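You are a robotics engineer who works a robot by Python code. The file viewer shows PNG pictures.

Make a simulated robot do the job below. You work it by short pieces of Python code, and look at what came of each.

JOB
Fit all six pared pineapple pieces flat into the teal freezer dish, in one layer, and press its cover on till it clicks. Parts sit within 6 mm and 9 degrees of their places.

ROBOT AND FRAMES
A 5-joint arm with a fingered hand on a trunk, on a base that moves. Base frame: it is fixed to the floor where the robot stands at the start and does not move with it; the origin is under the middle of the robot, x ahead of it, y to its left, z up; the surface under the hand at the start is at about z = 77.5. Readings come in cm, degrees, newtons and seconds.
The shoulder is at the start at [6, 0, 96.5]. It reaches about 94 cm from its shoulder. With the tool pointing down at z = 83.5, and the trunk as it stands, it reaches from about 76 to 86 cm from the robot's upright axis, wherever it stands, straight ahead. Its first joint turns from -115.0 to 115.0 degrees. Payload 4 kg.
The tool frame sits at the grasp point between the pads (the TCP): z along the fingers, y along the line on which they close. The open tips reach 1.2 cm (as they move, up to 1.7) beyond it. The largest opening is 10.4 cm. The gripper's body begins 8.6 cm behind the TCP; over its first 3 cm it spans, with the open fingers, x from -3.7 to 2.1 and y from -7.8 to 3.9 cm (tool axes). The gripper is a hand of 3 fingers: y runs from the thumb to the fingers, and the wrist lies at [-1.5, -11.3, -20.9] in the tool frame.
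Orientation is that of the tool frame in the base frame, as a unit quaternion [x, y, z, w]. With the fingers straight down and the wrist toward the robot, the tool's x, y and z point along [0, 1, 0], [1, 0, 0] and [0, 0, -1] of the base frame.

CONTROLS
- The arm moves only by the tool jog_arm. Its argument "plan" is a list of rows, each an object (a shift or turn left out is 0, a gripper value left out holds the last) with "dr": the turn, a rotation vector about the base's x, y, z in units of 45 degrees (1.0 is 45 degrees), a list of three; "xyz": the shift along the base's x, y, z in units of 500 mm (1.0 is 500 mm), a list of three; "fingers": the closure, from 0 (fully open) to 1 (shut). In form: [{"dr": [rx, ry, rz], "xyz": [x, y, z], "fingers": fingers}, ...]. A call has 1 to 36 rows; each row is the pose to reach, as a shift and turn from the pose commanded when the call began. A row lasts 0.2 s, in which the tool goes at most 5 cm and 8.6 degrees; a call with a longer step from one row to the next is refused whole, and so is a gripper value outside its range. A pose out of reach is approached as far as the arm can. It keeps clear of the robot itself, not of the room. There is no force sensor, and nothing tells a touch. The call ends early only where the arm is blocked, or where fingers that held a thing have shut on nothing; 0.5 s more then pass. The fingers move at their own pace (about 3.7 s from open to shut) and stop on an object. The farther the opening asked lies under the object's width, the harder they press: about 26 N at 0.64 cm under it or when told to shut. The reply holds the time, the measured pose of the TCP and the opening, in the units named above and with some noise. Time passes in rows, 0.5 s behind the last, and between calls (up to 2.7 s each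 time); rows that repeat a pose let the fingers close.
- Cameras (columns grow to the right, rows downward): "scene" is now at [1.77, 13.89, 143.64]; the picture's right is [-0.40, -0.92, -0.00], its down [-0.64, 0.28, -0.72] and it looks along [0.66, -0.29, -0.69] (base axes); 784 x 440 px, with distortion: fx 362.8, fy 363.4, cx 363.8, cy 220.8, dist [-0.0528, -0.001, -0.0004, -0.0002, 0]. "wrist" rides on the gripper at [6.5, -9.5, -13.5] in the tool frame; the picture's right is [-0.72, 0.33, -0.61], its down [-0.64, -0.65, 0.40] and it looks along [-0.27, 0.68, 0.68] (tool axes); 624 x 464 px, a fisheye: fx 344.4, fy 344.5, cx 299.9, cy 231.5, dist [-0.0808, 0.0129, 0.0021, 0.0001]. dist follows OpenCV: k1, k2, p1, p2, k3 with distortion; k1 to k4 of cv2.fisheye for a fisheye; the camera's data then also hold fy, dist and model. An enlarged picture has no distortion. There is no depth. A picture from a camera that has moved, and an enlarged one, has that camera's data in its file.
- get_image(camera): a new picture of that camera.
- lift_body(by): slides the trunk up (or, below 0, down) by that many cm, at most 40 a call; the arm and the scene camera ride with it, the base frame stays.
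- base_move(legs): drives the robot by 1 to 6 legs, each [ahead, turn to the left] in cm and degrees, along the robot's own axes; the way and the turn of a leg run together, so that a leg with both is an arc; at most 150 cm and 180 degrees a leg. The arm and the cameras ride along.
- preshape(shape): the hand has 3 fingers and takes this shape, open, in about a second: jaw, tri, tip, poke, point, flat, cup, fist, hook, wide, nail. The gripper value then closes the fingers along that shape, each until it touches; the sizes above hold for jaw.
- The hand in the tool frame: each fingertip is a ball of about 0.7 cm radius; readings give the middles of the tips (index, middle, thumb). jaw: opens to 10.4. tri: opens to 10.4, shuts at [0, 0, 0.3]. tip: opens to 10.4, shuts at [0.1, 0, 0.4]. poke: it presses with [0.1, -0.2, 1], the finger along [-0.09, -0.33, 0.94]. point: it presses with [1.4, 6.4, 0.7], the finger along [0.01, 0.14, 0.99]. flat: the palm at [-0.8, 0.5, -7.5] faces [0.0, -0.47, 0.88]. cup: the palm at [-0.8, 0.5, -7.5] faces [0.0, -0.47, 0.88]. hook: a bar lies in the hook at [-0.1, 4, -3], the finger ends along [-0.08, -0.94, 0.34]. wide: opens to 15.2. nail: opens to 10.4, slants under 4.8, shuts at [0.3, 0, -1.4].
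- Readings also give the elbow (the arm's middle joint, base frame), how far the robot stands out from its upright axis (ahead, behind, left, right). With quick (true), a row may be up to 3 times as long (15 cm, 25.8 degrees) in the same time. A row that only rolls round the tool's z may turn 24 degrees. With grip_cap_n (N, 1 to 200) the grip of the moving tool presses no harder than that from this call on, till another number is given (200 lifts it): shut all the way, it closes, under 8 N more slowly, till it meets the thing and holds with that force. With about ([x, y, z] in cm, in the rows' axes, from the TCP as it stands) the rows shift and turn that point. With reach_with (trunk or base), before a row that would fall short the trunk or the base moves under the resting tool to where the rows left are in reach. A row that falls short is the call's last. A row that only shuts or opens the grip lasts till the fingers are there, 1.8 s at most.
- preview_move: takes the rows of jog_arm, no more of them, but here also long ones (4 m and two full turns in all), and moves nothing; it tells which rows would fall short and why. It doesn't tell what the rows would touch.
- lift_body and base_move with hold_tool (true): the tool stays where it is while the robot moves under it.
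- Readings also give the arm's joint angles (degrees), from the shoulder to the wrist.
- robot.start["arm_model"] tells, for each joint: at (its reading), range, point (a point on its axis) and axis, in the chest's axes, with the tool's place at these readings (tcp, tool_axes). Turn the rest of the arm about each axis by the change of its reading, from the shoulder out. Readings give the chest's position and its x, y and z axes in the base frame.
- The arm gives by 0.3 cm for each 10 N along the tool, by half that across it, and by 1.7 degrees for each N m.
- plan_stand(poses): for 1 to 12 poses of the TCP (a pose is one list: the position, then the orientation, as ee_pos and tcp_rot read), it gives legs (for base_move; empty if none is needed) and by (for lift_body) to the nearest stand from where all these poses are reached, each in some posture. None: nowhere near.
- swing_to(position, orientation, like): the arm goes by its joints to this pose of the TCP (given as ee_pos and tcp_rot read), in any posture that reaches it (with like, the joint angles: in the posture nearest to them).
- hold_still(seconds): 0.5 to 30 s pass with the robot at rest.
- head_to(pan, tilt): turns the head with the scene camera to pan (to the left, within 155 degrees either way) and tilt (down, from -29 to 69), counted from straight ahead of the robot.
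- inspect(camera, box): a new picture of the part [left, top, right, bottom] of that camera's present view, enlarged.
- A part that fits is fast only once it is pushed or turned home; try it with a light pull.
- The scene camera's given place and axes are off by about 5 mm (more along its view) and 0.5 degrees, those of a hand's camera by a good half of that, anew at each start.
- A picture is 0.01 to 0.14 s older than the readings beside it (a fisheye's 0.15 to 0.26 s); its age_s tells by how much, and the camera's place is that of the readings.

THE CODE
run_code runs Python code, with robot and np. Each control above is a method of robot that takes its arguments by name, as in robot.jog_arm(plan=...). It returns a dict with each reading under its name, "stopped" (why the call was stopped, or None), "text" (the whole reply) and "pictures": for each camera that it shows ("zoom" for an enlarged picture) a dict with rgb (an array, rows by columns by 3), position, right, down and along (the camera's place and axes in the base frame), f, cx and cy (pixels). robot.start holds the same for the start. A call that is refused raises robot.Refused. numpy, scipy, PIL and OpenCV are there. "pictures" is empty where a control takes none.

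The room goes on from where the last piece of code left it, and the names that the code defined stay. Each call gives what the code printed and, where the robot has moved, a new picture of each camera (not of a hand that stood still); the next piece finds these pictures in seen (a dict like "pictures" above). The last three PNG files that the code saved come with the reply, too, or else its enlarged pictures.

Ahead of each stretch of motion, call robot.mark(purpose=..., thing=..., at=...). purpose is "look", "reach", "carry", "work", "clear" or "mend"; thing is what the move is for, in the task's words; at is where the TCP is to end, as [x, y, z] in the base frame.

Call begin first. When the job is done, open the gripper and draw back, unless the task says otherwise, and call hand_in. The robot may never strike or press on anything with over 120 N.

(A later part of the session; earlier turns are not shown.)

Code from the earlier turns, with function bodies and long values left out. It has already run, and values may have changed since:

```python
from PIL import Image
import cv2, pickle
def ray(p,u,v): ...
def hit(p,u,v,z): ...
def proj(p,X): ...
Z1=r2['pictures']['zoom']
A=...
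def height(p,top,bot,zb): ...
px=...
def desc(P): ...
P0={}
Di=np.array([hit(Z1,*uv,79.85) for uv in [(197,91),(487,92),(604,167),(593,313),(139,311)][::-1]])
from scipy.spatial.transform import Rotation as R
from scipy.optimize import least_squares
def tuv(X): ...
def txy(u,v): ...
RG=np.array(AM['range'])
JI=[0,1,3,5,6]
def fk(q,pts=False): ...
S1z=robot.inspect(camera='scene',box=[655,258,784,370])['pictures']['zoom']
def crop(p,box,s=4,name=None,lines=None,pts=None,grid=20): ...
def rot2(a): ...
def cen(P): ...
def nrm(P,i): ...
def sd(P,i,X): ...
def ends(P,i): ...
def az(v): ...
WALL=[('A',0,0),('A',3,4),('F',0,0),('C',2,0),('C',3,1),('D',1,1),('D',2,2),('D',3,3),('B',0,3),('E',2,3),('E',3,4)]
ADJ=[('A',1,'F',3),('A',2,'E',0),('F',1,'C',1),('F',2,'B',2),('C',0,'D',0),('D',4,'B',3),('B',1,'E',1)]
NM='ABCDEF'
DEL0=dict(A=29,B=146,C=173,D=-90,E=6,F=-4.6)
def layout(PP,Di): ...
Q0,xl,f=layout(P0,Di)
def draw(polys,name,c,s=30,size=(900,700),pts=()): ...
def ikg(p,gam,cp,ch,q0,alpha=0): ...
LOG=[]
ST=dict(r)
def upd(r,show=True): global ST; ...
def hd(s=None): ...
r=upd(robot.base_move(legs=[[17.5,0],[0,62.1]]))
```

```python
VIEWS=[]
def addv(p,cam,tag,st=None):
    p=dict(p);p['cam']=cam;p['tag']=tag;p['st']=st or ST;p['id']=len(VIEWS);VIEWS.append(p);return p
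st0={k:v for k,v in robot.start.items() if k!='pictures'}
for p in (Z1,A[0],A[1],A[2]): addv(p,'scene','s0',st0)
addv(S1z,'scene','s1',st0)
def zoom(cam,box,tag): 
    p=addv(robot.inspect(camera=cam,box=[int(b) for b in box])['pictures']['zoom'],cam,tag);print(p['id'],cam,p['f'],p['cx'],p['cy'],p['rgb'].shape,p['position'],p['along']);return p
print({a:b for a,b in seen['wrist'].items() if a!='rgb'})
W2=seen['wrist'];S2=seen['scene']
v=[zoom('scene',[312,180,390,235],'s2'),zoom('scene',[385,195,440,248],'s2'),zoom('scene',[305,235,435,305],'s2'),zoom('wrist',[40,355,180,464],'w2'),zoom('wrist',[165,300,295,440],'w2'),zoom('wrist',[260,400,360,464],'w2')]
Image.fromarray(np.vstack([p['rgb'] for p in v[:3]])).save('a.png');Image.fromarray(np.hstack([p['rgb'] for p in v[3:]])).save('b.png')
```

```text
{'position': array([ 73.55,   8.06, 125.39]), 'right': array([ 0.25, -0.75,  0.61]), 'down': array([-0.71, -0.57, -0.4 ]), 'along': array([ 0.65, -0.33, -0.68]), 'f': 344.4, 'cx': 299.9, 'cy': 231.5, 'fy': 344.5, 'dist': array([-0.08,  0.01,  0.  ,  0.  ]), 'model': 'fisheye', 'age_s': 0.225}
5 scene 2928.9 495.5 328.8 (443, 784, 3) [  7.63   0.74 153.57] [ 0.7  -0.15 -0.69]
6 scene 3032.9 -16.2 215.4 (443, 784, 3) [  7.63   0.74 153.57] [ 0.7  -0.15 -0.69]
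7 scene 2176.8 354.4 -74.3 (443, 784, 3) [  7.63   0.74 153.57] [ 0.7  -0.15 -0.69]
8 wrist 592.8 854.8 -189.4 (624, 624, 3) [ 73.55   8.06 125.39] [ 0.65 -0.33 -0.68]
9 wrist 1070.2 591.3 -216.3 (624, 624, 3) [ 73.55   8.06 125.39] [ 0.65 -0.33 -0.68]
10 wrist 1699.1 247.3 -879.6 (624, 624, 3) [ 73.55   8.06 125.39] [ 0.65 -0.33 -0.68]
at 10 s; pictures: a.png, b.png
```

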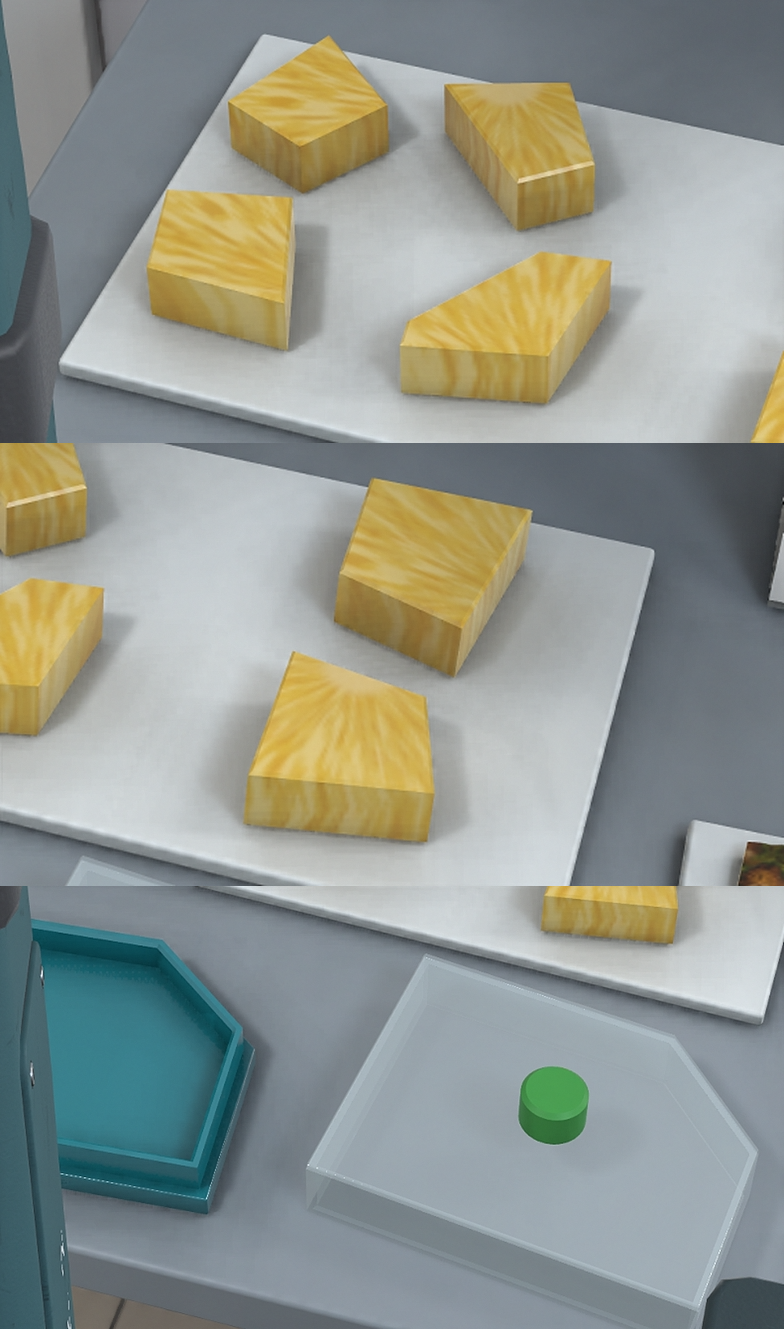

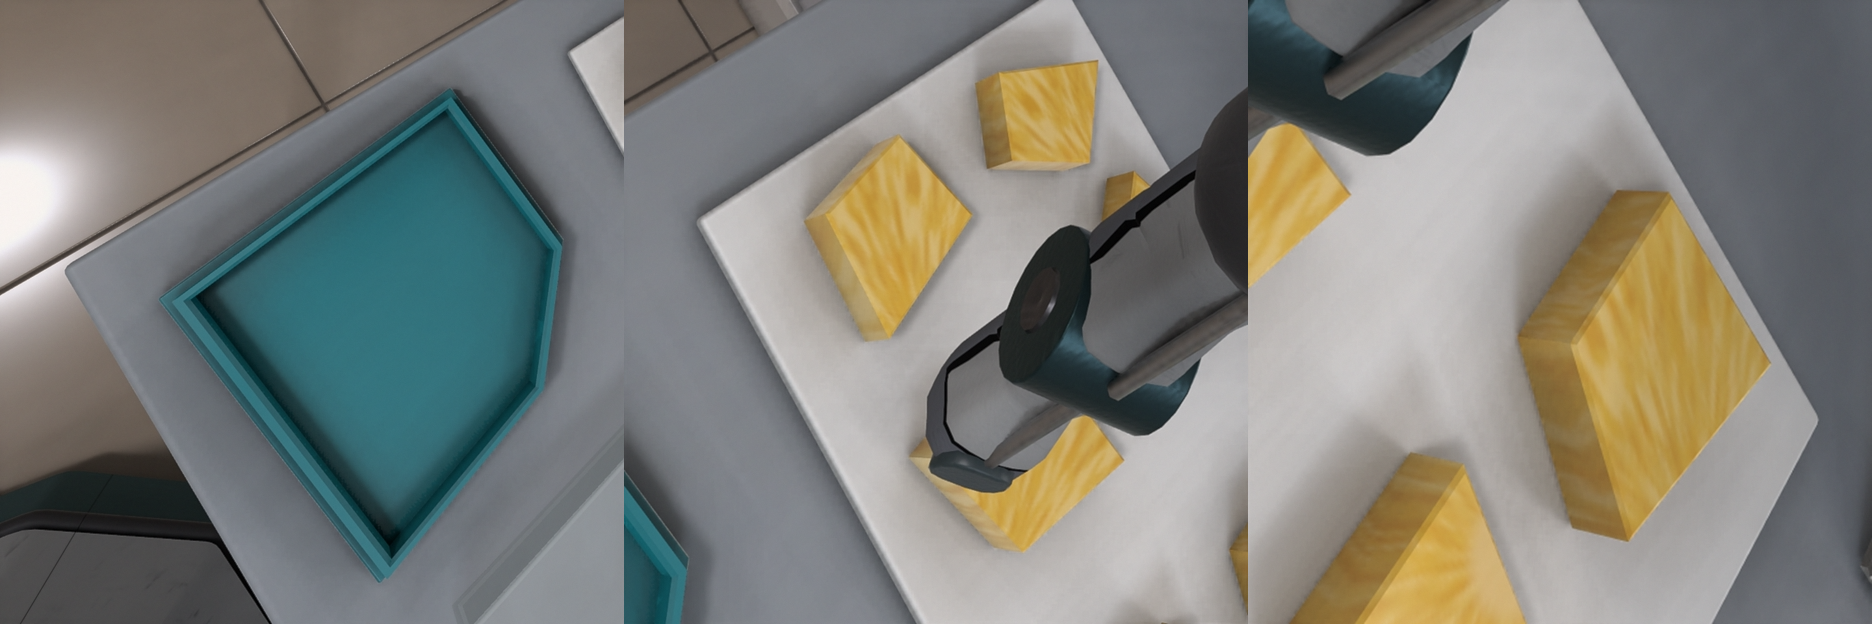

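```python
v=[zoom('wrist',[42,395,82,435],'w2'),zoom('wrist',[90,357,130,397],'w2'),zoom('wrist',[135,415,180,464],'w2')]
Image.fromarray(np.hstack([p['rgb'] for p in v])).save('a.png')
crop(Z1,(100,60,330,400),3,'b.png');crop(Z1,(440,60,670,400),3,'c.png')
```

```text
11 wrist 1521.5 1958.9 -961.3 (624, 624, 3) [ 73.55   8.06 125.39] [ 0.65 -0.33 -0.68]
12 wrist 2327.8 1966.5 -958.5 (624, 624, 3) [ 73.55   8.06 125.39] [ 0.65 -0.33 -0.68]
13 wrist 1902.8 1371.5 -1230.3 (624, 624, 3) [ 73.55   8.06 125.39] [ 0.65 -0.33 -0.68]
at 10 s; pictures: a.png, b.png, c.png
```

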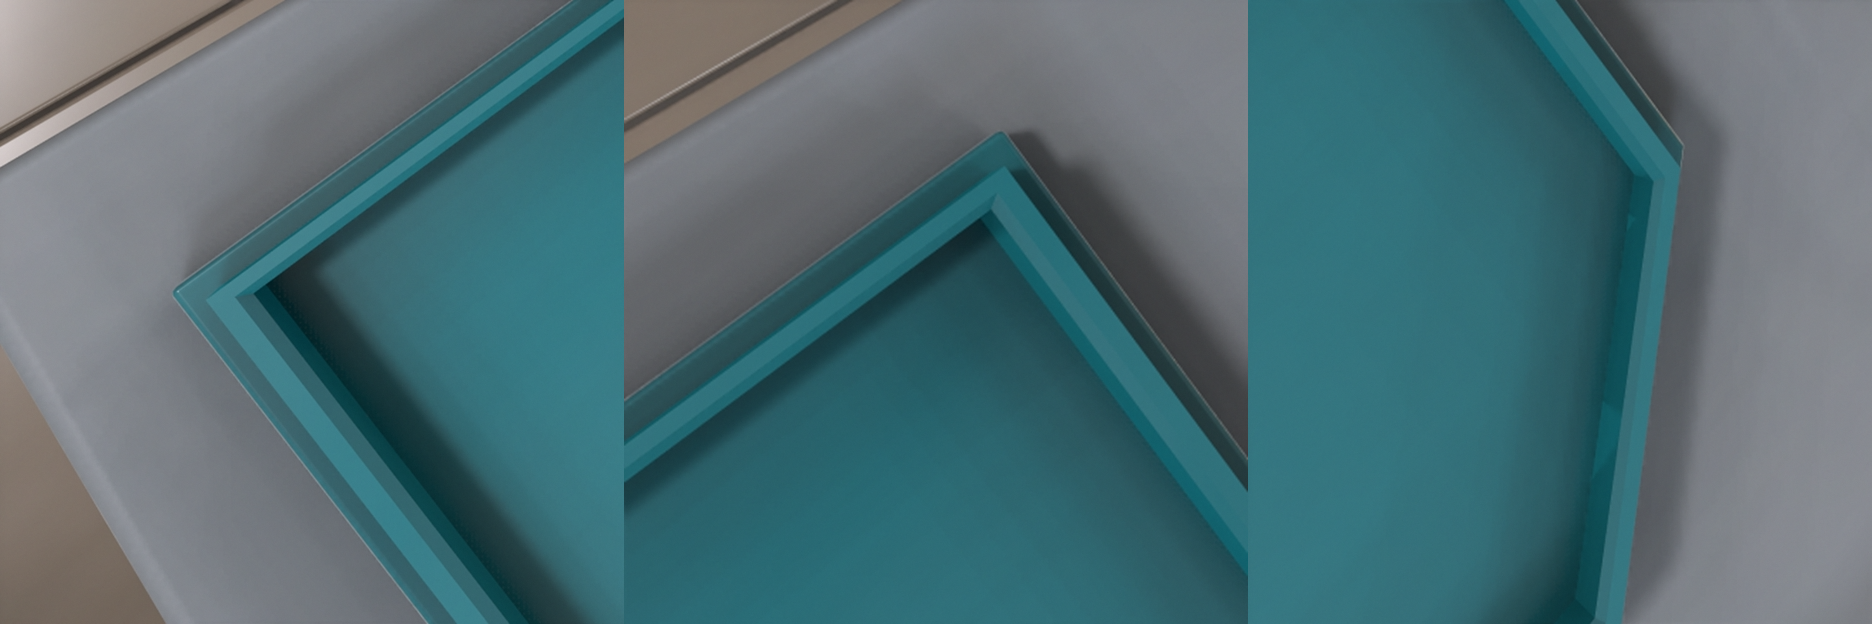

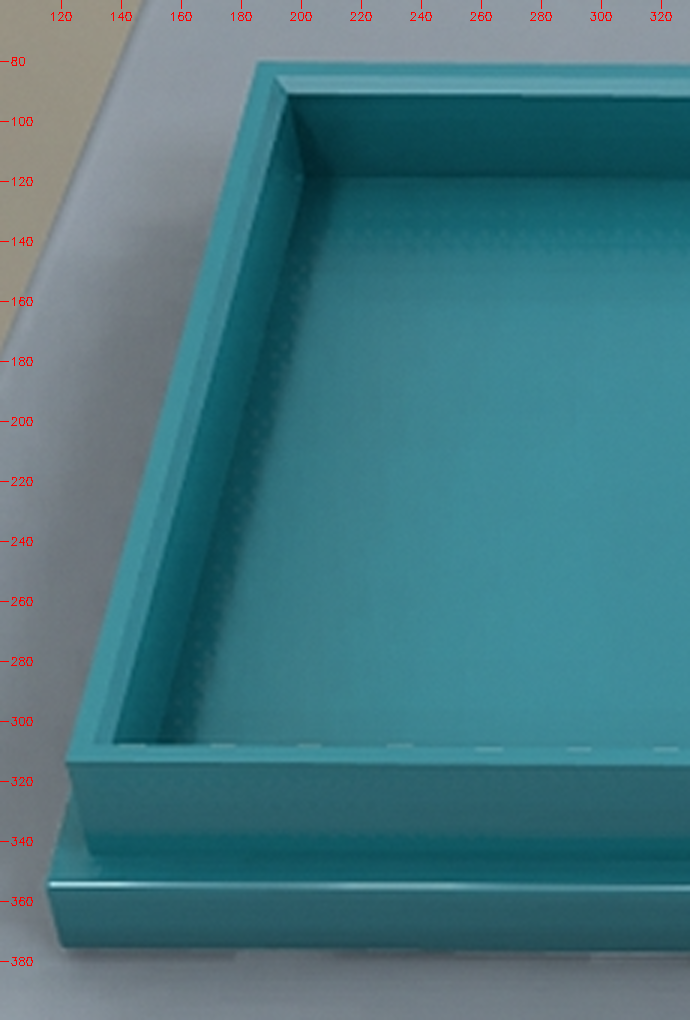

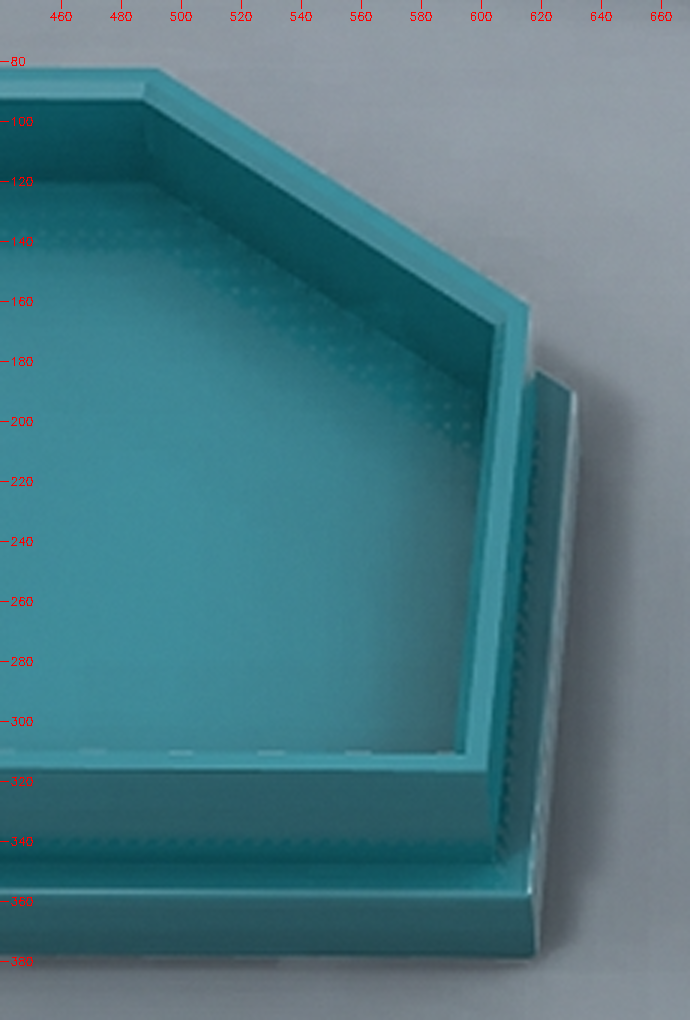

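```python
from scipy.spatial import ConvexHull
from scipy.ndimage import map_coordinates, gaussian_filter
def offs(P,d):
    P=np.array(P)[:,:2];e=np.roll(P,-1,0)-P;e/=np.linalg.norm(e,axis=1)[:,None];n=np.c_[e[:,1],-e[:,0]];m=np.roll(n,1,0)
    return P+d*(n+m)/(1+(n*m).sum(1))[:,None]
def z3(P,z): return np.c_[P[:,:2],np.full(len(P),z)]
PAR={};PRI={}
def addp(n,v,s): PAR[n]=np.array(v,float).ravel();PRI[n]=(PAR[n].copy(),np.broadcast_to(np.array(s,float),PAR[n].shape).copy())
addp('scene',np.zeros(6),[.4,.4,.8,.5,.5,.5]);addp('wrist',np.zeros(6),[.25,.25,.4,.3,.3,.3])
addp('zt',[77.5],.3);addp('hb',[.6],.1);addp('pc',[2.55,.1,.05],[.2,.05,.08])
addp('dpose',[*Di[0,:2],-114],[3,3,5]);addp('dsz',[15.36,11.52,7.4,10.72],1);addp('dpr',[.45,.15,1.0,2.5,.85,1.0],[.1,.05,.2,.2,.2,.2])
for k in NM: addp(k,P0[k][:,:2],3)
RN=['ot','it','ic','if','ob','ft','fb']
def dishpoly(Pm,pose='dpose'):
    W,L,a,b=Pm['dsz'];return np.array([[0,0],[W,0],[W,a],[b,L],[0,L]])@rot2(Pm[pose][2]).T+Pm[pose][:2]
def local(Pm,k):
    P=Pm[k].reshape(-1,2);return P-cen(P)
def prism(Pm,P,z0):
    H,c,cb=Pm['pc'];return np.vstack([z3(offs(P,-c),z0+H),z3(P,z0+H-c),z3(P,z0+cb),z3(offs(P,-cb),z0)])
def geom(Pm,o):
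    zt=Pm['zt'][0]
    if o.startswith('dish'):
        D=dishpoly(Pm,'dpose'+o[4:]);t,c,hf,hr,fo,hfl=Pm['dpr']
        return np.vstack([z3(offs(D,d),zt+h) for d,h in [(t,hr),(c,hr),(0,hr-c),(0,hf),(t,hfl),(fo,hfl),(fo,0)]])
    if o in NM: return prism(Pm,Pm[o].reshape(-1,2),zt+Pm['hb'][0])
    if o[1]=='d': return prism(Pm,local(Pm,o[0])@rot2(Pm[o][2]).T+Pm[o][:2],zt+Pm['dpr'][2])
    if o[1]=='h':
        x=Pm[o];return R.from_euler('zxy',x[3:],degrees=True).apply(prism(Pm,local(Pm,o[0]),0))+x[:3]
    return GEOX[o[:3]](Pm,o)
GEOX={}
def cam(p,Pm=None):
    Pm=Pm or PAR;M=np.array([p['right'],p['down'],p['along']]).T;c=Pm[p['cam']];n=Pm.get('n'+p['tag'],np.zeros(6))
    o=np.array(p['position'])+M@c[:3]+n[:3]
    M=cv2.Rodrigues(np.radians(n[3:]))[0]@M@cv2.Rodrigues(np.radians(c[3:]))[0]
    q=dict(p);q.update(position=o,right=M[:,0],down=M[:,1],along=M[:,2]);return q
PTS=[];EDG={}
def dp(v,ob='dish',**kw):
    for n,uv in kw.items(): PTS.append((v,ob,RN.index(n[:2])*5+int(n[2]),np.array(uv,float)))
dp(0,ot4=(185.5,80.2),ot0=(121.5,313.5),ic4=(195.5,91.2),it4=(191.8,84.8),if4=(200.5,118.2),ob0=(128.8,344.5),ft0=(115.2,354.5),fb0=(119.8,375.2),ot3=(492.2,82.2),ot2=(615.5,160.8),ot1=(601.8,316.5),ic3=(487.2,92.8),ic2=(604.5,167.5),if3=(488.2,120.2),ft1=(616.5,357.2),fb1=(618.8,378.5),ob1=(605.2,347.5))
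dp(11,ot0=(206,299),it0=(236,295),ic0=(254,292),ft0=(172,293));dp(12,ot4=(378,166),it4=(373,194),ic4=(367,209),if4=(360,220),ft4=(378,129))
dp(13,ic3=(405,182),if3=(385,174),ft3=(436,145));dp(8,ot1=(391,575),ic1=(392,555),ot2=(544,388),ic2=(535,386));dp(7,ot3=(162,54),ot2=(243,141),ot1=(196,281),ft1=(207,315))
def yel(p):
    if 'Y' not in p:
        f=p['rgb'].astype(float);p['Y']=gaussian_filter((f[...,0]+f[...,1])/2-f[...,2]+0.3*np.minimum(f[...,0]-f[...,1],0),0.7)
    return p['Y']
def sil(v,o,rng=6,n=10,skip=(),mask=None):
    p=VIEWS[v];uv=proj(cam(p),geom(PAR,o));h=ConvexHull(uv).vertices;Y=yel(p);Hh,Ww=Y.shape;out=[];s=np.arange(-rng-4,rng+4.01,.25)
    for i,j in zip(h,np.roll(h,-1)):
        e=uv[j]-uv[i];L=np.linalg.norm(e)
        if L<14 or (i,j) in skip or (j,i) in skip: continue
        nn=np.array([e[1],-e[0]])/L
        for t in np.linspace(.12,.88,n if L>40 else 4):
            c=uv[i]+t*e
            if not(rng+5<c[0]<Ww-rng-6 and rng+5<c[1]<Hh-rng-6): continue
            if mask and mask(c): continue
            X=c+s[:,None]*nn;y=np.mean([map_coordinates(Y,(X+k*e/L).T[::-1],order=1) for k in(-1.5,0,1.5)],0)
            g=-np.gradient(gaussian_filter(y,2));g[:16]=0;g[-16:]=0
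            ok=np.zeros(len(s),bool);ok[16:-16]=(y[:-32]>38)&(y[32:]<24);g=g*ok;m=g.argmax()
            if g[m]<=0.8: continue
            mid=(y[m-12]+y[m+12])/2;ss=s[m-12]+.25*np.clip((y[m-12:m+12]+y[m-11:m+13])/2-y[m+12],0,y[m-12]-y[m+12]).sum()/(y[m-12]-y[m+12])
            out.append((i,j,*(c+ss*nn)))
    if out: EDG[(v,o)]=np.array(out)
    else: EDG.pop((v,o),None)
    return len(out)
def solve(free,views=None,objs=None,show=True):
    E={k:e for k,e in EDG.items() if (views is None or k[0] in views) and (objs is None or k[1] in objs)};Pp=[q for q in PTS if (views is None or q[0] in views) and (objs is None or q[1] in objs)]
    ix=np.cumsum([0]+[len(PAR[n]) for n in free]);keys={k[:2] for k in E}|{q[:2] for q in Pp}
    def res(x,det=False):
        Pm=dict(PAR);Pm.update({n:x[ix[i]:ix[i+1]] for i,n in enumerate(free)})
        G={o:geom(Pm,o) for o in {k[1] for k in keys}};Cs={v:cam(VIEWS[v],Pm) for v in {k[0] for k in keys}};U={k:proj(Cs[k[0]],G[k[1]]) for k in keys};o={}
        for k,e in E.items():
            a=U[k[:2]][e[:,0].astype(int)];d=U[k[:2]][e[:,1].astype(int)]-a;w=e[:,2:4]-a;o[k]=(w[:,0]*d[:,1]-w[:,1]*d[:,0])/np.linalg.norm(d,axis=1)
        for q in Pp: o[q[:3]]=U[q[:2]][q[2]]-q[3]
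        if det: return o
        r=np.concatenate(list(o.values()));r=np.sign(r)*np.sqrt(2.25*np.log1p(r*r/2.25))
        return np.concatenate([r]+[(Pm[n]-PRI[n][0])/PRI[n][1] for n in free])
    s=least_squares(res,np.concatenate([PAR[n] for n in free]),method='lm',max_nfev=40*ix[-1])
    for i,n in enumerate(free): PAR[n]=s.x[ix[i]:ix[i+1]].copy()
    sg=np.sqrt(np.diag(np.linalg.inv(s.jac.T@s.jac)))
    if show:
        d=res(s.x,True);print({k:(len(x),round(float(np.median(np.abs(x))),2)) for k,x in d.items() if k in E or np.abs(x).max()>1.5})
        for i,n in enumerate(free):
            if n not in NM: print(n,PAR[n],'+-',sg[ix[i]:ix[i+1]])
def noise(tag): addp('n'+tag,np.zeros(6),[.07]*3+[.06]*3)
for t in('s0','s1','s2','w2'): noise(t)
solve(['scene','wrist','zt','dpose','dsz','dpr','ns0','ns2','nw2'])
def wire(o,col=(255,0,0),rings=None):
    G=geom(PAR,o)
    if o.startswith('dish'): return [(G[r*5+i],G[r*5+(i+1)%5],col) for r in(rings or(0,2,5)) for i in range(5)]
    n=len(G)//4;return [(G[r*n+i],G[r*n+(i+1)%n],col) for r in(rings or(1,2)) for i in range(n)]+[(G[n+i],G[2*n+i],col) for i in range(n)]
def over(v,objs,s=1,box=None,extra=[]):
    p=VIEWS[v];h,w=p['rgb'].shape[:2];pts=[e[:,2:4] for k,e in EDG.items() if k[0]==v]
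    return crop(cam(p),box or(0,0,w,h),s,None,sum([wire(o) for o in objs],[])+extra,np.vstack(pts) if pts else None,grid=50)
def sv(name,ims,ax=1): Image.fromarray(np.concatenate(ims,ax)).save(name)
sv('a.png',[over(v,['dish']+list(NM)) for v in(1,4,5)],0);sv('b.png',[over(v,['dish']+list(NM)) for v in(8,9,10)])
```

```text
{(0, 'dish', 18): (2, 0.87), (11, 'dish', 25): (2, 1.11), (12, 'dish', 4): (2, 1.07), (12, 'dish', 19): (2, 5.73), (8, 'dish', 1): (2, 3.69), (8, 'dish', 11): (2, 1.73)}
scene [ 0.22  0.39  0.3  -0.47  0.51  0.21] +- [0.32 0.29 0.53 0.16 0.19 0.19]
wrist [ 0.02 -0.14  0.14  0.04 -0.01 -0.07] +- [0.23 0.23 0.29 0.25 0.21 0.2 ]
zt [77.64] +- [0.26]
dpose [  67.9     8.86 -114.4 ] +- [0.29 0.27 0.24]
dsz [15.05 11.05  7.06 10.54] +- [0.09 0.07 0.05 0.06]
dpr [0.41 0.15 1.04 2.52 0.85 1.02] +- [0.01 0.01 0.05 0.04 0.01 0.04]
ns0 [-0.01 -0.01 -0.01 -0.01  0.01 -0.01] +- [0.07 0.06 0.07 0.05 0.05 0.06]
ns2 [ 0.    0.01 -0.    0.01 -0.    0.01] +- [0.07 0.06 0.07 0.05 0.05 0.06]
nw2 [ 0.01  0.    0.   -0.    0.    0.  ] +- [0.07 0.07 0.07 0.06 0.06 0.06]
at 10 s; pictures: a.png, b.png
```

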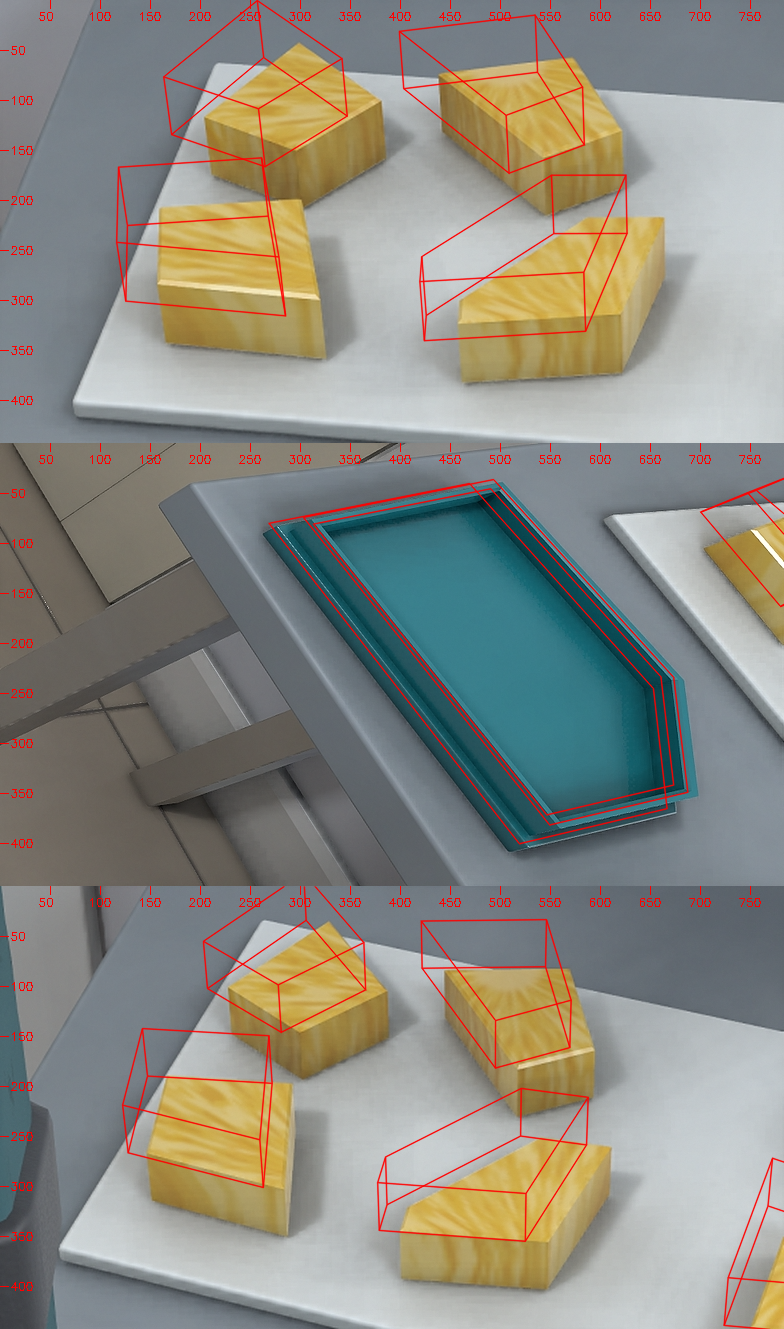

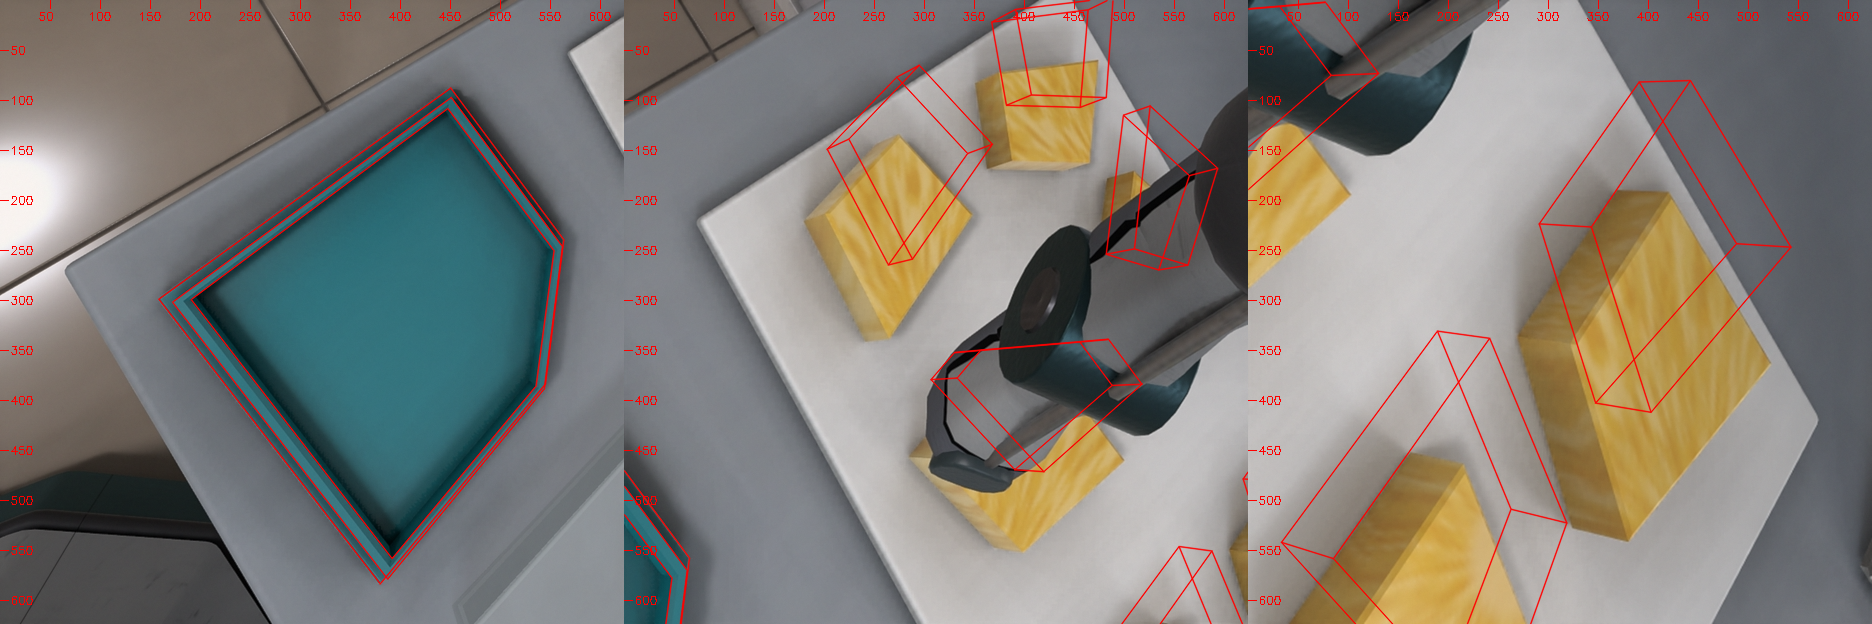

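```python
import time;t0=time.time()
PTS[:]=[q for q in PTS if q[:3] not in[(12,'dish',19),(8,'dish',1),(8,'dish',11)]]
dp(4,ot4=(502,40),ot3=(684,236),ot2=(698,354),ot1=(557,390),fb1=(510,409),fb0=(263,91))
CAL=['scene','wrist','zt','dpose','dsz','dpr','ns0','ns1','ns2','nw2']
solve(CAL,show=False)
for k,(p,c) in px.items():
    pv=VIEWS[1 if k in 'ABCD' else 2];addp(k,np.array([hit(cam(pv),*uv,PAR['zt'][0]+3.1)[:2] for uv in c[::-1]]),1)
PV={1:'ABCD',2:'EF',5:'ABCD',6:'EF',9:'ACD',10:'EF'}
for rng in(12,4):
    for v,ks in PV.items():
        for k in ks: sil(v,k,rng)
    solve(CAL+['hb','pc']+list(NM),show=rng==4)
def pieces(): return {k:PAR[k].reshape(-1,2) for k in NM}
for k in NM: print(k,desc(pieces()[k]))
Q,xl,f=layout(pieces(),dishpoly(PAR));print(xl[:18].reshape(6,3),xl[18:],f,time.time()-t0)
sv('a.png',[over(v,['dish']+list(NM)) for v in(1,4,6)],0);sv('b.png',[over(v,['dish']+list(NM)) for v in(8,9,10)])
```

```text
{(1, 'A'): (57, 0.07), (1, 'B'): (60, 0.08), (1, 'C'): (59, 0.07), (1, 'D'): (64, 0.08), (2, 'E'): (60, 0.09), (2, 'F'): (60, 0.07), (5, 'A'): (60, 0.07), (5, 'B'): (60, 0.07), (5, 'C'): (60, 0.11), (5, 'D'): (64, 0.11), (6, 'E'): (60, 0.07), (6, 'F'): (60, 0.07), (9, 'A'): (48, 0.11), (9, 'C'): (48, 0.08), (9, 'D'): (39, 0.11), (10, 'E'): (60, 0.07), (10, 'F'): (26, 0.13), (0, 'dish', 18): (2, 1.0), (12, 'dish', 4): (2, 1.18), (4, 'dish', 3): (2, 1.22), (4, 'dish', 1): (2, 2.87)}
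scene [ 0.35  0.34  0.55 -0.42  0.42  0.2 ] +- [0.14 0.18 0.2  0.08 0.1  0.09]
wrist [ 0.03 -0.16  0.22  0.12  0.06 -0.08] +- [0.16 0.16 0.2  0.14 0.11 0.11]
zt [77.68] +- [0.21]
dpose [  68.06    8.81 -114.39] +- [0.14 0.13 0.13]
dsz [15.05 11.05  7.06 10.53] +- [0.04 0.03 0.03 0.03]
dpr [0.41 0.14 1.01 2.47 0.84 0.99] +- [0.01 0.01 0.04 0.03 0.01 0.04]
ns0 [-0.   -0.   -0.03 -0.    0.   -0.01] +- [0.06 0.06 0.06 0.04 0.05 0.04]
ns1 [ 0.    0.01  0.02 -0.   -0.02  0.01] +- [0.07 0.07 0.07 0.06 0.05 0.06]
ns2 [-0.01 -0.01 -0.    0.02  0.01 -0.01] +- [0.05 0.06 0.06 0.04 0.04 0.04]
nw2 [ 0.01  0.    0.   -0.   -0.    0.  ] +- [0.07 0.07 0.07 0.06 0.06 0.06]
hb [0.73] +- [0.05]
pc [2.53 0.11 0.06] +- [0.04 0.03 0.04]
A L [3.9  4.04 4.84 5.45] ang [ 90. 100.  97.  72.] dirs [-144.9  -65.4   17.3  124.9] area 20.3 c [ 93.57 -11.59]
B L [3.12 4.83 4.81 6.39] ang [ 95. 100.  99.  65.] dirs [ -82.    -2.    78.6 -166.8] area 21.4 c [ 89.96 -19.4 ]
C L [5.4  5.61 4.67 4.21] ang [105.  70.  96.  90.] dirs [-122.8  -12.3   72.   162.1] area 24.0 c [86.32 -7.05]
D L [5.39 2.59 5.95 1.24 5.21] ang [110.  75. 132. 139.  84.] dirs [ -38.3   67.   114.8  156.1 -108.1] area 22.9 c [ 80.68 -16.21]
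E L [4.88 6.9  5.87 5.31] ang [108.  82.  80.  90.] dirs [-137.8  -40.2   59.9  150.1] area 32.3 c [ 81.81 -32.24]
F L [6.08 4.42 4.84 6.13] ang [ 80.  85. 115.  81.] dirs [-110.2  -14.8   50.2  149.4] area 28.0 c [ 73.79 -26.91]
[[ 69.49   5.84  30.63]
 [ 72.2   -1.43 147.62]
 [ 65.3   -3.53 173.51]
 [ 69.93  -5.12 -90.95]
 [ 74.2    2.92   5.68]
 [ 67.47   1.24  -4.09]] [0.08 0.12] [-0.    0.01  0.01 -0.   -0.01  0.    0.01 -0.    0.    0.   -0.01  0.01  0.02 -0.01  0.   -0.01 -0.   -0.    0.    0.   -0.01  0.    0.   -0.
 -0.    0.01  0.01 -0.    0.   -0.01  0.01  0.   -0.01  0.   -0.    0.  ] 2.881422996520996
at 10 s; pictures: a.png, b.png
```

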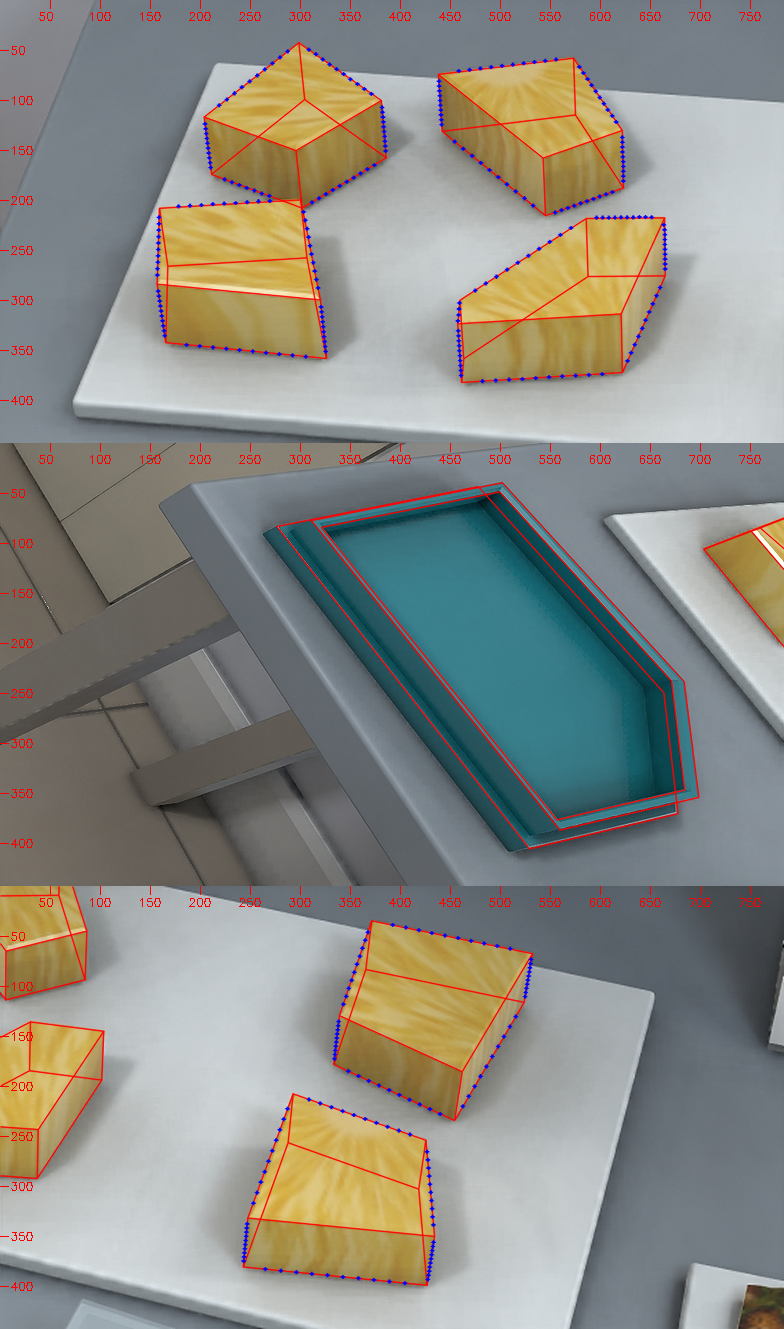

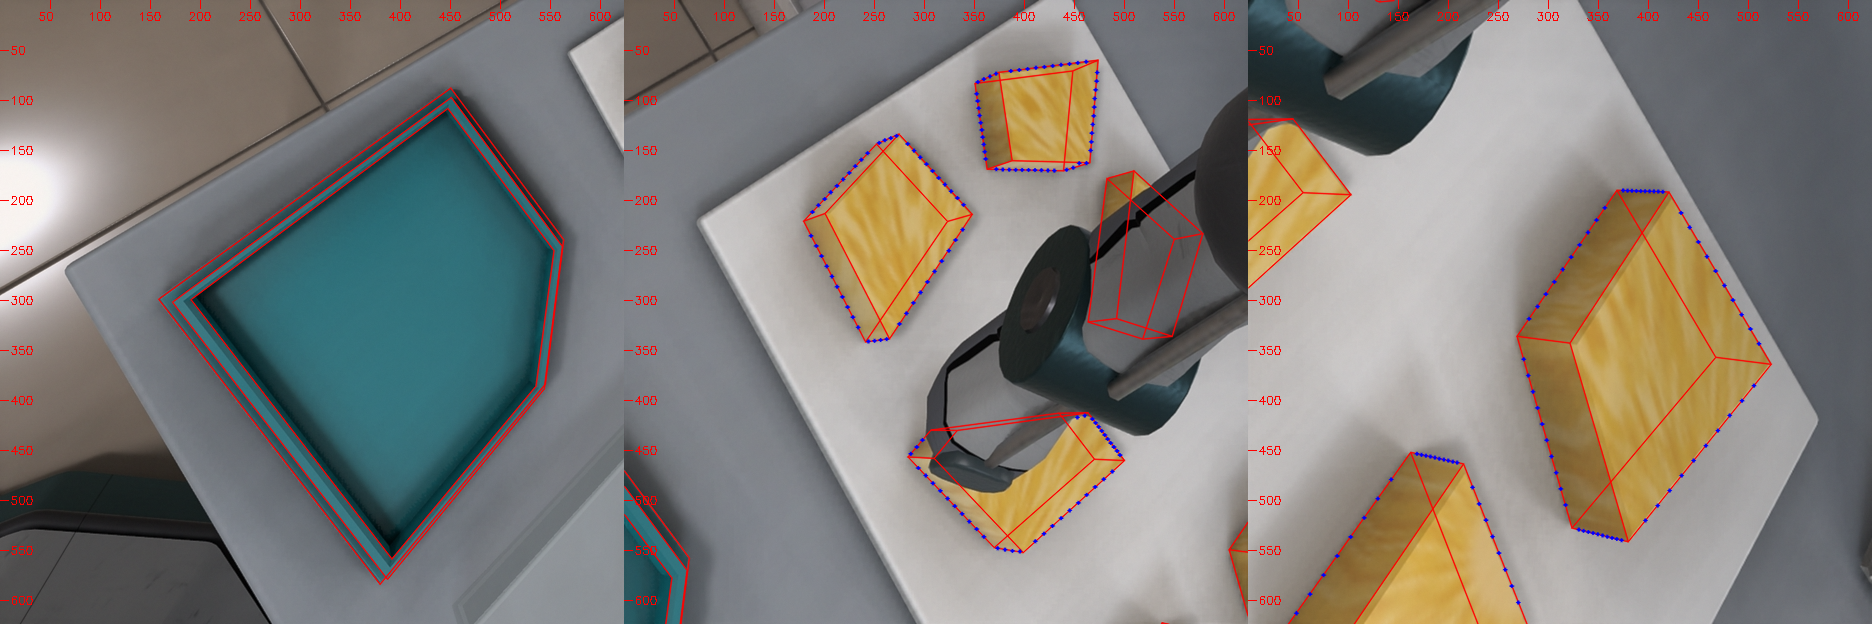

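```python
def Rz(a): return R.from_euler('z',a,degrees=True).as_matrix()
def cur(s=None):
    s=s or ST;return np.array(s['ee_pos'],float),R.from_quat(s['tcp_rot']).as_matrix()
def chest(s=None):
    s=s or ST;return np.array(s['chest position'],float),hd(s)
def ikp(p,P,roll,ch=None,q0=None):
    cp,h=ch or chest();Rc=Rz(h);d=Rc.T@(np.array(p)-cp)-[6,0,0]
    def full(x): return np.array([x[0],x[1],0,x[2],0,P-x[1]-x[2],roll])
    s=least_squares(lambda x:Rc@fk(full(x))[0]+cp-p,[-az(d),45,80] if q0 is None else q0[[0,1,3]],method='lm');q=full(s.x)
    return q,Rc@fk(q)[1],np.abs(s.fun).max()
def state():
    q=ST['joint angles'];return np.r_[ST['ee_pos'],q[1]+q[3]+q[5],q[6]]
FING=0.0
def path(wps,step=3.5,rstep=7.0,blend=3.0,ease=True):
    # wps: [x,y,z,pitch,roll,fingers]; corners rounded
    W=np.array([np.r_[state(),FING]]+[np.array(w,float) for w in wps])
    cost=lambda d:np.maximum(np.linalg.norm(d[...,:3],axis=-1)/step,np.hypot(d[...,3],d[...,4])/rstep+np.linalg.norm(d[...,:2],axis=-1)*0.5/rstep)
    s=np.r_[0,np.cumsum(np.maximum(cost(np.diff(W,axis=0)),1e-3))];ds=s[-1]/400;t=np.linspace(0,s[-1],401)
    X=np.stack([np.interp(t,s,W[:,i]) for i in range(6)],1)
    k=min(int(blend/step/ds/2),150)
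    if k>0 and len(W)>2:
        Xp=np.vstack([2*X[0]-X[k:0:-1],X,2*X[-1]-X[-2:-k-2:-1]]);X=np.stack([np.convolve(Xp[:,i],np.ones(2*k+1)/(2*k+1),'valid') for i in range(6)],1)
    n=int(np.ceil(s[-1]))+(1 if ease and s[-1]>1 else 0);w=np.ones(n)
    if ease and n>2: w[0]=.6;w[-1]=.45
    tt=np.cumsum(w)/w.sum()*s[-1]
    return np.stack([np.interp(tt,t,X[:,i]) for i in range(6)],1)
CMD=None
def rows(X):
    p0,R0=CMD or cur();out=[];q=None;qs=[]
    for x in X:
        q,Rt,e=ikp(x[:3],x[3],x[4],q0=q);qs.append(q)
        assert e<0.02 and (q>=RG[:,0]-1e-6).all() and (q<=RG[:,1]+1e-6).all(),(x,q,e)
        out.append(dict(xyz=((x[:3]-p0)/50).tolist(),dr=(R.from_matrix(Rt@R0.T).as_rotvec(degrees=True)/45).tolist(),fingers=float(np.clip(x[5],0,1))))
    return out,(X[-1,:3].copy(),Rt),np.array(qs)
def go(wps,dry=False,kw={},hold=0,**k):
    global CMD,FING
    X=path(wps,**k);pl,c,qs=rows(X);pl+=[pl[-1]]*hold
    if dry: print(len(pl),qs[-1],robot.preview_move(plan=pl)['text']);return
    r=upd(robot.jog_arm(plan=pl,**kw));FING=X[-1,5];CMD=c if r['stopped'] is None else None
    p,Rm=cur();print(len(pl),'rows; err',p-c[0],R.from_matrix(Rm@c[1].T).as_rotvec(degrees=True))
    if r['stopped']: print(r['text'])
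    return r
def grasp(k,fi,ti,skew=0,lat=0,P=None):
    P=pieces()[k] if P is None else P;y=rot2(skew)@nrm(P,fi);x=rot2(90)@y;c=cen(P)+x*lat
    a=(0.7-sd(P,fi,c-0.25*x))/(nrm(P,fi)@y);b=(0.7-sd(P,ti,c))/(nrm(P,ti)@y)
    return c+y*(a+b)/2,az(y),a-b-1.4
for W_,s_ in((robot.start['pictures']['wrist'],st0),(W2,ST)):
    p,Rm=cur(s_);print(Rm.T@(W_['position']-p),(Rm.T@np.array([W_['right'],W_['down'],W_['along']]).T).T.ravel()*100)
g=robot.get_image(camera='wrist');print(g.keys(),g['pictures']['wrist']['position'])
c,gam,w=grasp('E',2,0,lat=0.2);q,Rt,e=ikg(np.r_[c,85.5],gam,*chest(),ST['joint angles']);print(c,gam,w,q,e,Rt)
PI=lambda q:q[1]+q[3]+q[5]
go([[*c,88.5,PI(q),q[6],0.24],[*c,85.0,PI(q),q[6],0.24]],dry=True)
```

```text
[  6.36  -9.48 -13.23] [-71.86  32.53 -61.46 -64.06 -65.36  40.3  -27.06  68.33  67.81]
[  6.54  -9.5  -13.38] [-71.68  32.84 -61.53 -64.33 -65.17  40.18 -26.9   68.38  67.83]
dict_keys(['stopped', 'text', 'taken', 'pictures']) [ 73.55   8.06 125.39]
[ 81.8  -32.15] -30.107608231281144 6.155869744461993 [95.4  53.7   0.   71.07  0.   18.2  -2.91] 3.5703209277926362e-09 [[ 0.5   0.87 -0.02]
 [ 0.86 -0.5  -0.03]
 [-0.03 -0.   -1.  ]]
14 [95.4  54.18  0.   71.06  0.   17.73 -2.91] every row is in reach
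fingertips at the last pose, as now bent (base frame): [[87.2, -34.5, 84.6], [86.4, -36.0, 84.6], [76.7, -29.2, 84.8]]
at 10 s; pictures: scene, wrist
```

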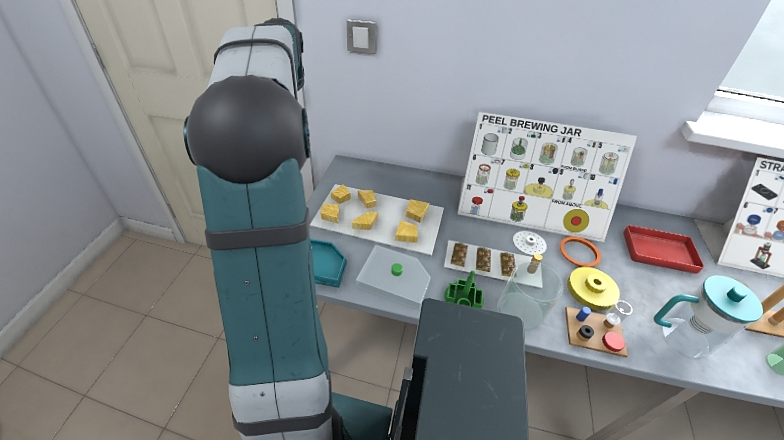

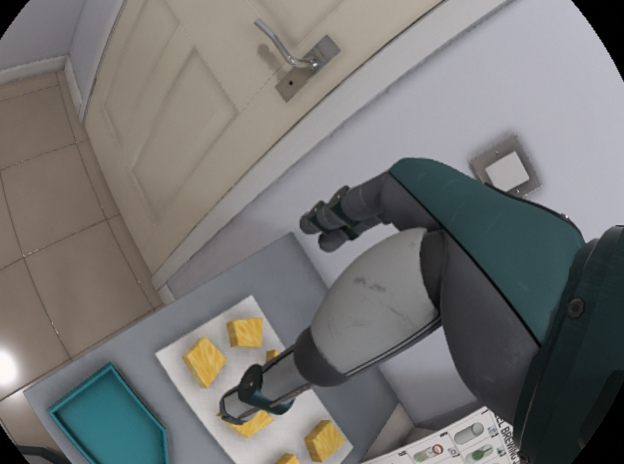

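```python
robot.mark(purpose='reach',thing='pineapple piece',at=[*c.round(1),81.3])
r=go([[*c,88.5,PI(q),q[6],0.24],[*c,85.0,PI(q),q[6],0.24]])
```

```text
{'stopped': None, 'clock': 13.6, 'ee_pos': [81.73, -31.98, 84.89], 'tcp_rot': [0.867, 0.499, -0.013, 0.006], 'width': 7.63, 'fingertips': [[0.66, 4.7, 0.44], [-1.15, 4.59, 0.38], [0.06, -4.68, 0.19]], 'joint angles': [95.2, 54.0, 0.0, 71.5, 0.0, 17.7, -2.7], 'robot x, y, heading': [17.41, 0.16, 62.9], 'chest position': [17.49, 0.06, 106.52]} hd 62.96 uv [ 37.06 -39.15]
14 rows; err [-0.07  0.17 -0.11] [ 0.18  0.07 -0.05]
at 14 s; pictures: scene, wrist
```

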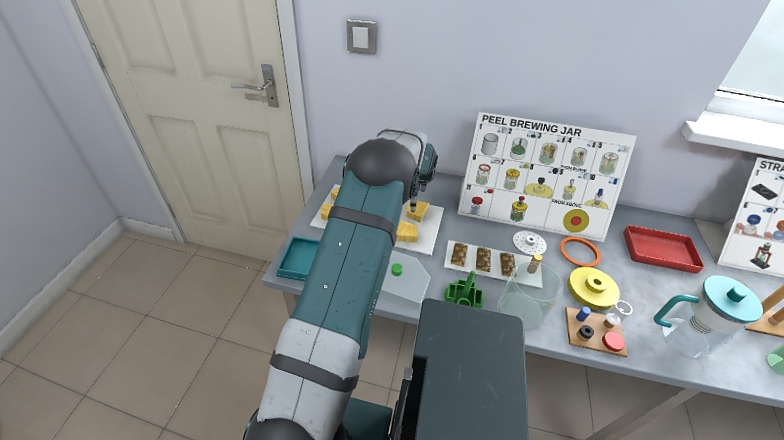

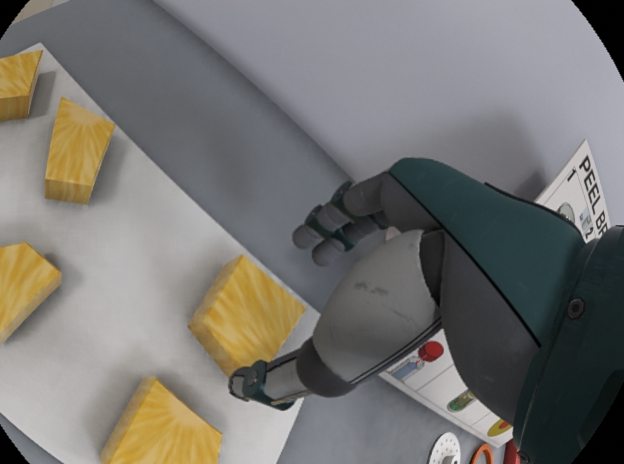

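```python
def zoomo(camn,X,tag,m=8):
    p=robot.get_image(camera=camn)['pictures'][camn];q=dict(p);q['cam']=camn;q['tag']=tag
    uv=proj(cam(q),X);h,w=p['rgb'].shape[:2];lo=np.clip(uv.min(0)-m,0,[w-10,h-10]);hi=np.clip(uv.max(0)+m,lo+10,[w,h])
    return zoom(camn,[*lo,*hi],tag)['id']
def tips(s=None):
    s=s or ST;p,Rm=cur(s);return np.array(s['fingertips'])@Rm.T+p
def ball(X,p,r=.7):
    d=X-cam(p)['position'];d/=np.linalg.norm(d);a=np.cross(d,[0,0,1]);a/=np.linalg.norm(a);b=np.cross(d,a);t=np.linspace(0,2*np.pi,25);C=X+r*(np.outer(np.cos(t),a)+np.outer(np.sin(t),b))
    return [(C[i],C[i+1],(0,255,0)) for i in range(24)]
def balls(v): return sum([ball(X,VIEWS[v]) for X in tips(VIEWS[v]['st'])],[])
noise('w3');vs={}
for k in 'EFBD': vs[k]=zoomo('wrist',geom(PAR,k),'w3')
vt=[zoomo('wrist',tips()[:2],'w3',30),zoomo('wrist',tips()[2:],'w3',45),zoomo('scene',np.vstack([tips(),geom(PAR,'E')]),'s2',8)]
for t in('s0','s1','s2','w2','w3'): PRI['n'+t][1][:]=[.09]*3+[.1]*3
CAL+=['nw3']
for rng in(25,4):
    for k,v in vs.items(): sil(v,k,rng)
    solve(CAL+['hb','pc']+list(NM),show=rng==4)
sv('a.png',[over(v,[k]) for k,v in vs.items()][:3]);sv('b.png',[over(v,[],extra=balls(v)) for v in vt[:2]]);sv('c.png',[over(vt[2],['E'],extra=balls(vt[2]))])
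p,Rm=cur();W_=VIEWS[vt[0]];print(Rm.T@(W_['position']-p),(Rm.T@np.array([W_['right'],W_['down'],W_['along']]).T).T.ravel()*100)
```

```text
14 wrist 1213.5 545.5 -51.1 (624, 624, 3) [ 76.96 -21.32  98.13] [ 0.45 -0.59 -0.67]
15 wrist 815.4 810.0 -310.4 (624, 624, 3) [ 76.96 -21.32  98.13] [ 0.45 -0.59 -0.67]
16 wrist 1054.9 1248.3 678.2 (624, 624, 3) [ 76.96 -21.32  98.13] [ 0.45 -0.59 -0.67]
17 wrist 1022.5 1493.6 7.4 (624, 624, 3) [ 76.96 -21.32  98.13] [ 0.45 -0.59 -0.67]
18 wrist 2327.8 209.9 214.6 (624, 624, 3) [ 76.96 -21.32  98.13] [ 0.45 -0.59 -0.67]
19 wrist 1709.5 613.9 -534.0 (624, 624, 3) [ 76.96 -21.32  98.13] [ 0.45 -0.59 -0.67]
20 scene 3150.7 -70.9 354.6 (443, 784, 3) [  7.63   0.73 153.57] [ 0.7  -0.15 -0.69]
{(1, 'A'): (57, 0.07), (1, 'B'): (60, 0.1), (1, 'C'): (59, 0.06), (1, 'D'): (64, 0.11), (2, 'E'): (60, 0.11), (2, 'F'): (60, 0.11), (5, 'A'): (60, 0.08), (5, 'B'): (60, 0.11), (5, 'C'): (60, 0.14), (5, 'D'): (64, 0.08), (6, 'E'): (60, 0.12), (6, 'F'): (60, 0.09), (9, 'A'): (48, 0.12), (9, 'C'): (48, 0.07), (9, 'D'): (39, 0.2), (10, 'E'): (60, 0.08), (10, 'F'): (26, 0.11), (14, 'E'): (46, 0.07), (15, 'F'): (54, 0.09), (16, 'B'): (60, 0.11), (17, 'D'): (38, 0.1), (0, 'dish', 18): (2, 0.99), (12, 'dish', 4): (2, 1.22), (4, 'dish', 3): (2, 1.27), (4, 'dish', 1): (2, 2.85)}
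scene [ 0.32  0.34  0.47 -0.41  0.43  0.22] +- [0.15 0.17 0.22 0.08 0.11 0.1 ]
wrist [-0.02 -0.15  0.16  0.07  0.09 -0.14] +- [0.16 0.15 0.19 0.11 0.1  0.11]
zt [77.7] +- [0.21]
dpose [  68.04    8.8  -114.43] +- [0.14 0.13 0.13]
dsz [15.05 11.05  7.06 10.53] +- [0.04 0.03 0.03 0.03]
dpr [0.41 0.14 1.01 2.48 0.84 0.99] +- [0.01 0.01 0.04 0.03 0.01 0.04]
ns0 [-0.01 -0.01 -0.04 -0.    0.01 -0.02] +- [0.07 0.07 0.07 0.07 0.07 0.07]
ns1 [-0.01  0.01  0.02  0.01 -0.01  0.03] +- [0.09 0.09 0.09 0.09 0.08 0.08]
ns2 [-0.01 -0.01 -0.    0.02  0.02 -0.02] +- [0.07 0.07 0.07 0.07 0.07 0.07]
nw2 [ 0.05 -0.04  0.03  0.04 -0.06 -0.03] +- [0.07 0.07 0.07 0.08 0.08 0.07]
nw3 [-0.01  0.06 -0.03 -0.03  0.07  0.04] +- [0.07 0.07 0.07 0.08 0.08 0.07]
hb [0.74] +- [0.05]
pc [2.53 0.11 0.06] +- [0.04 0.03 0.04]
[  6.44  -9.51 -13.4 ] [-71.9   32.67 -61.35 -64.17 -65.1   40.54 -26.7   68.52  67.77]
at 14 s; pictures: a.png, b.png, c.png
```

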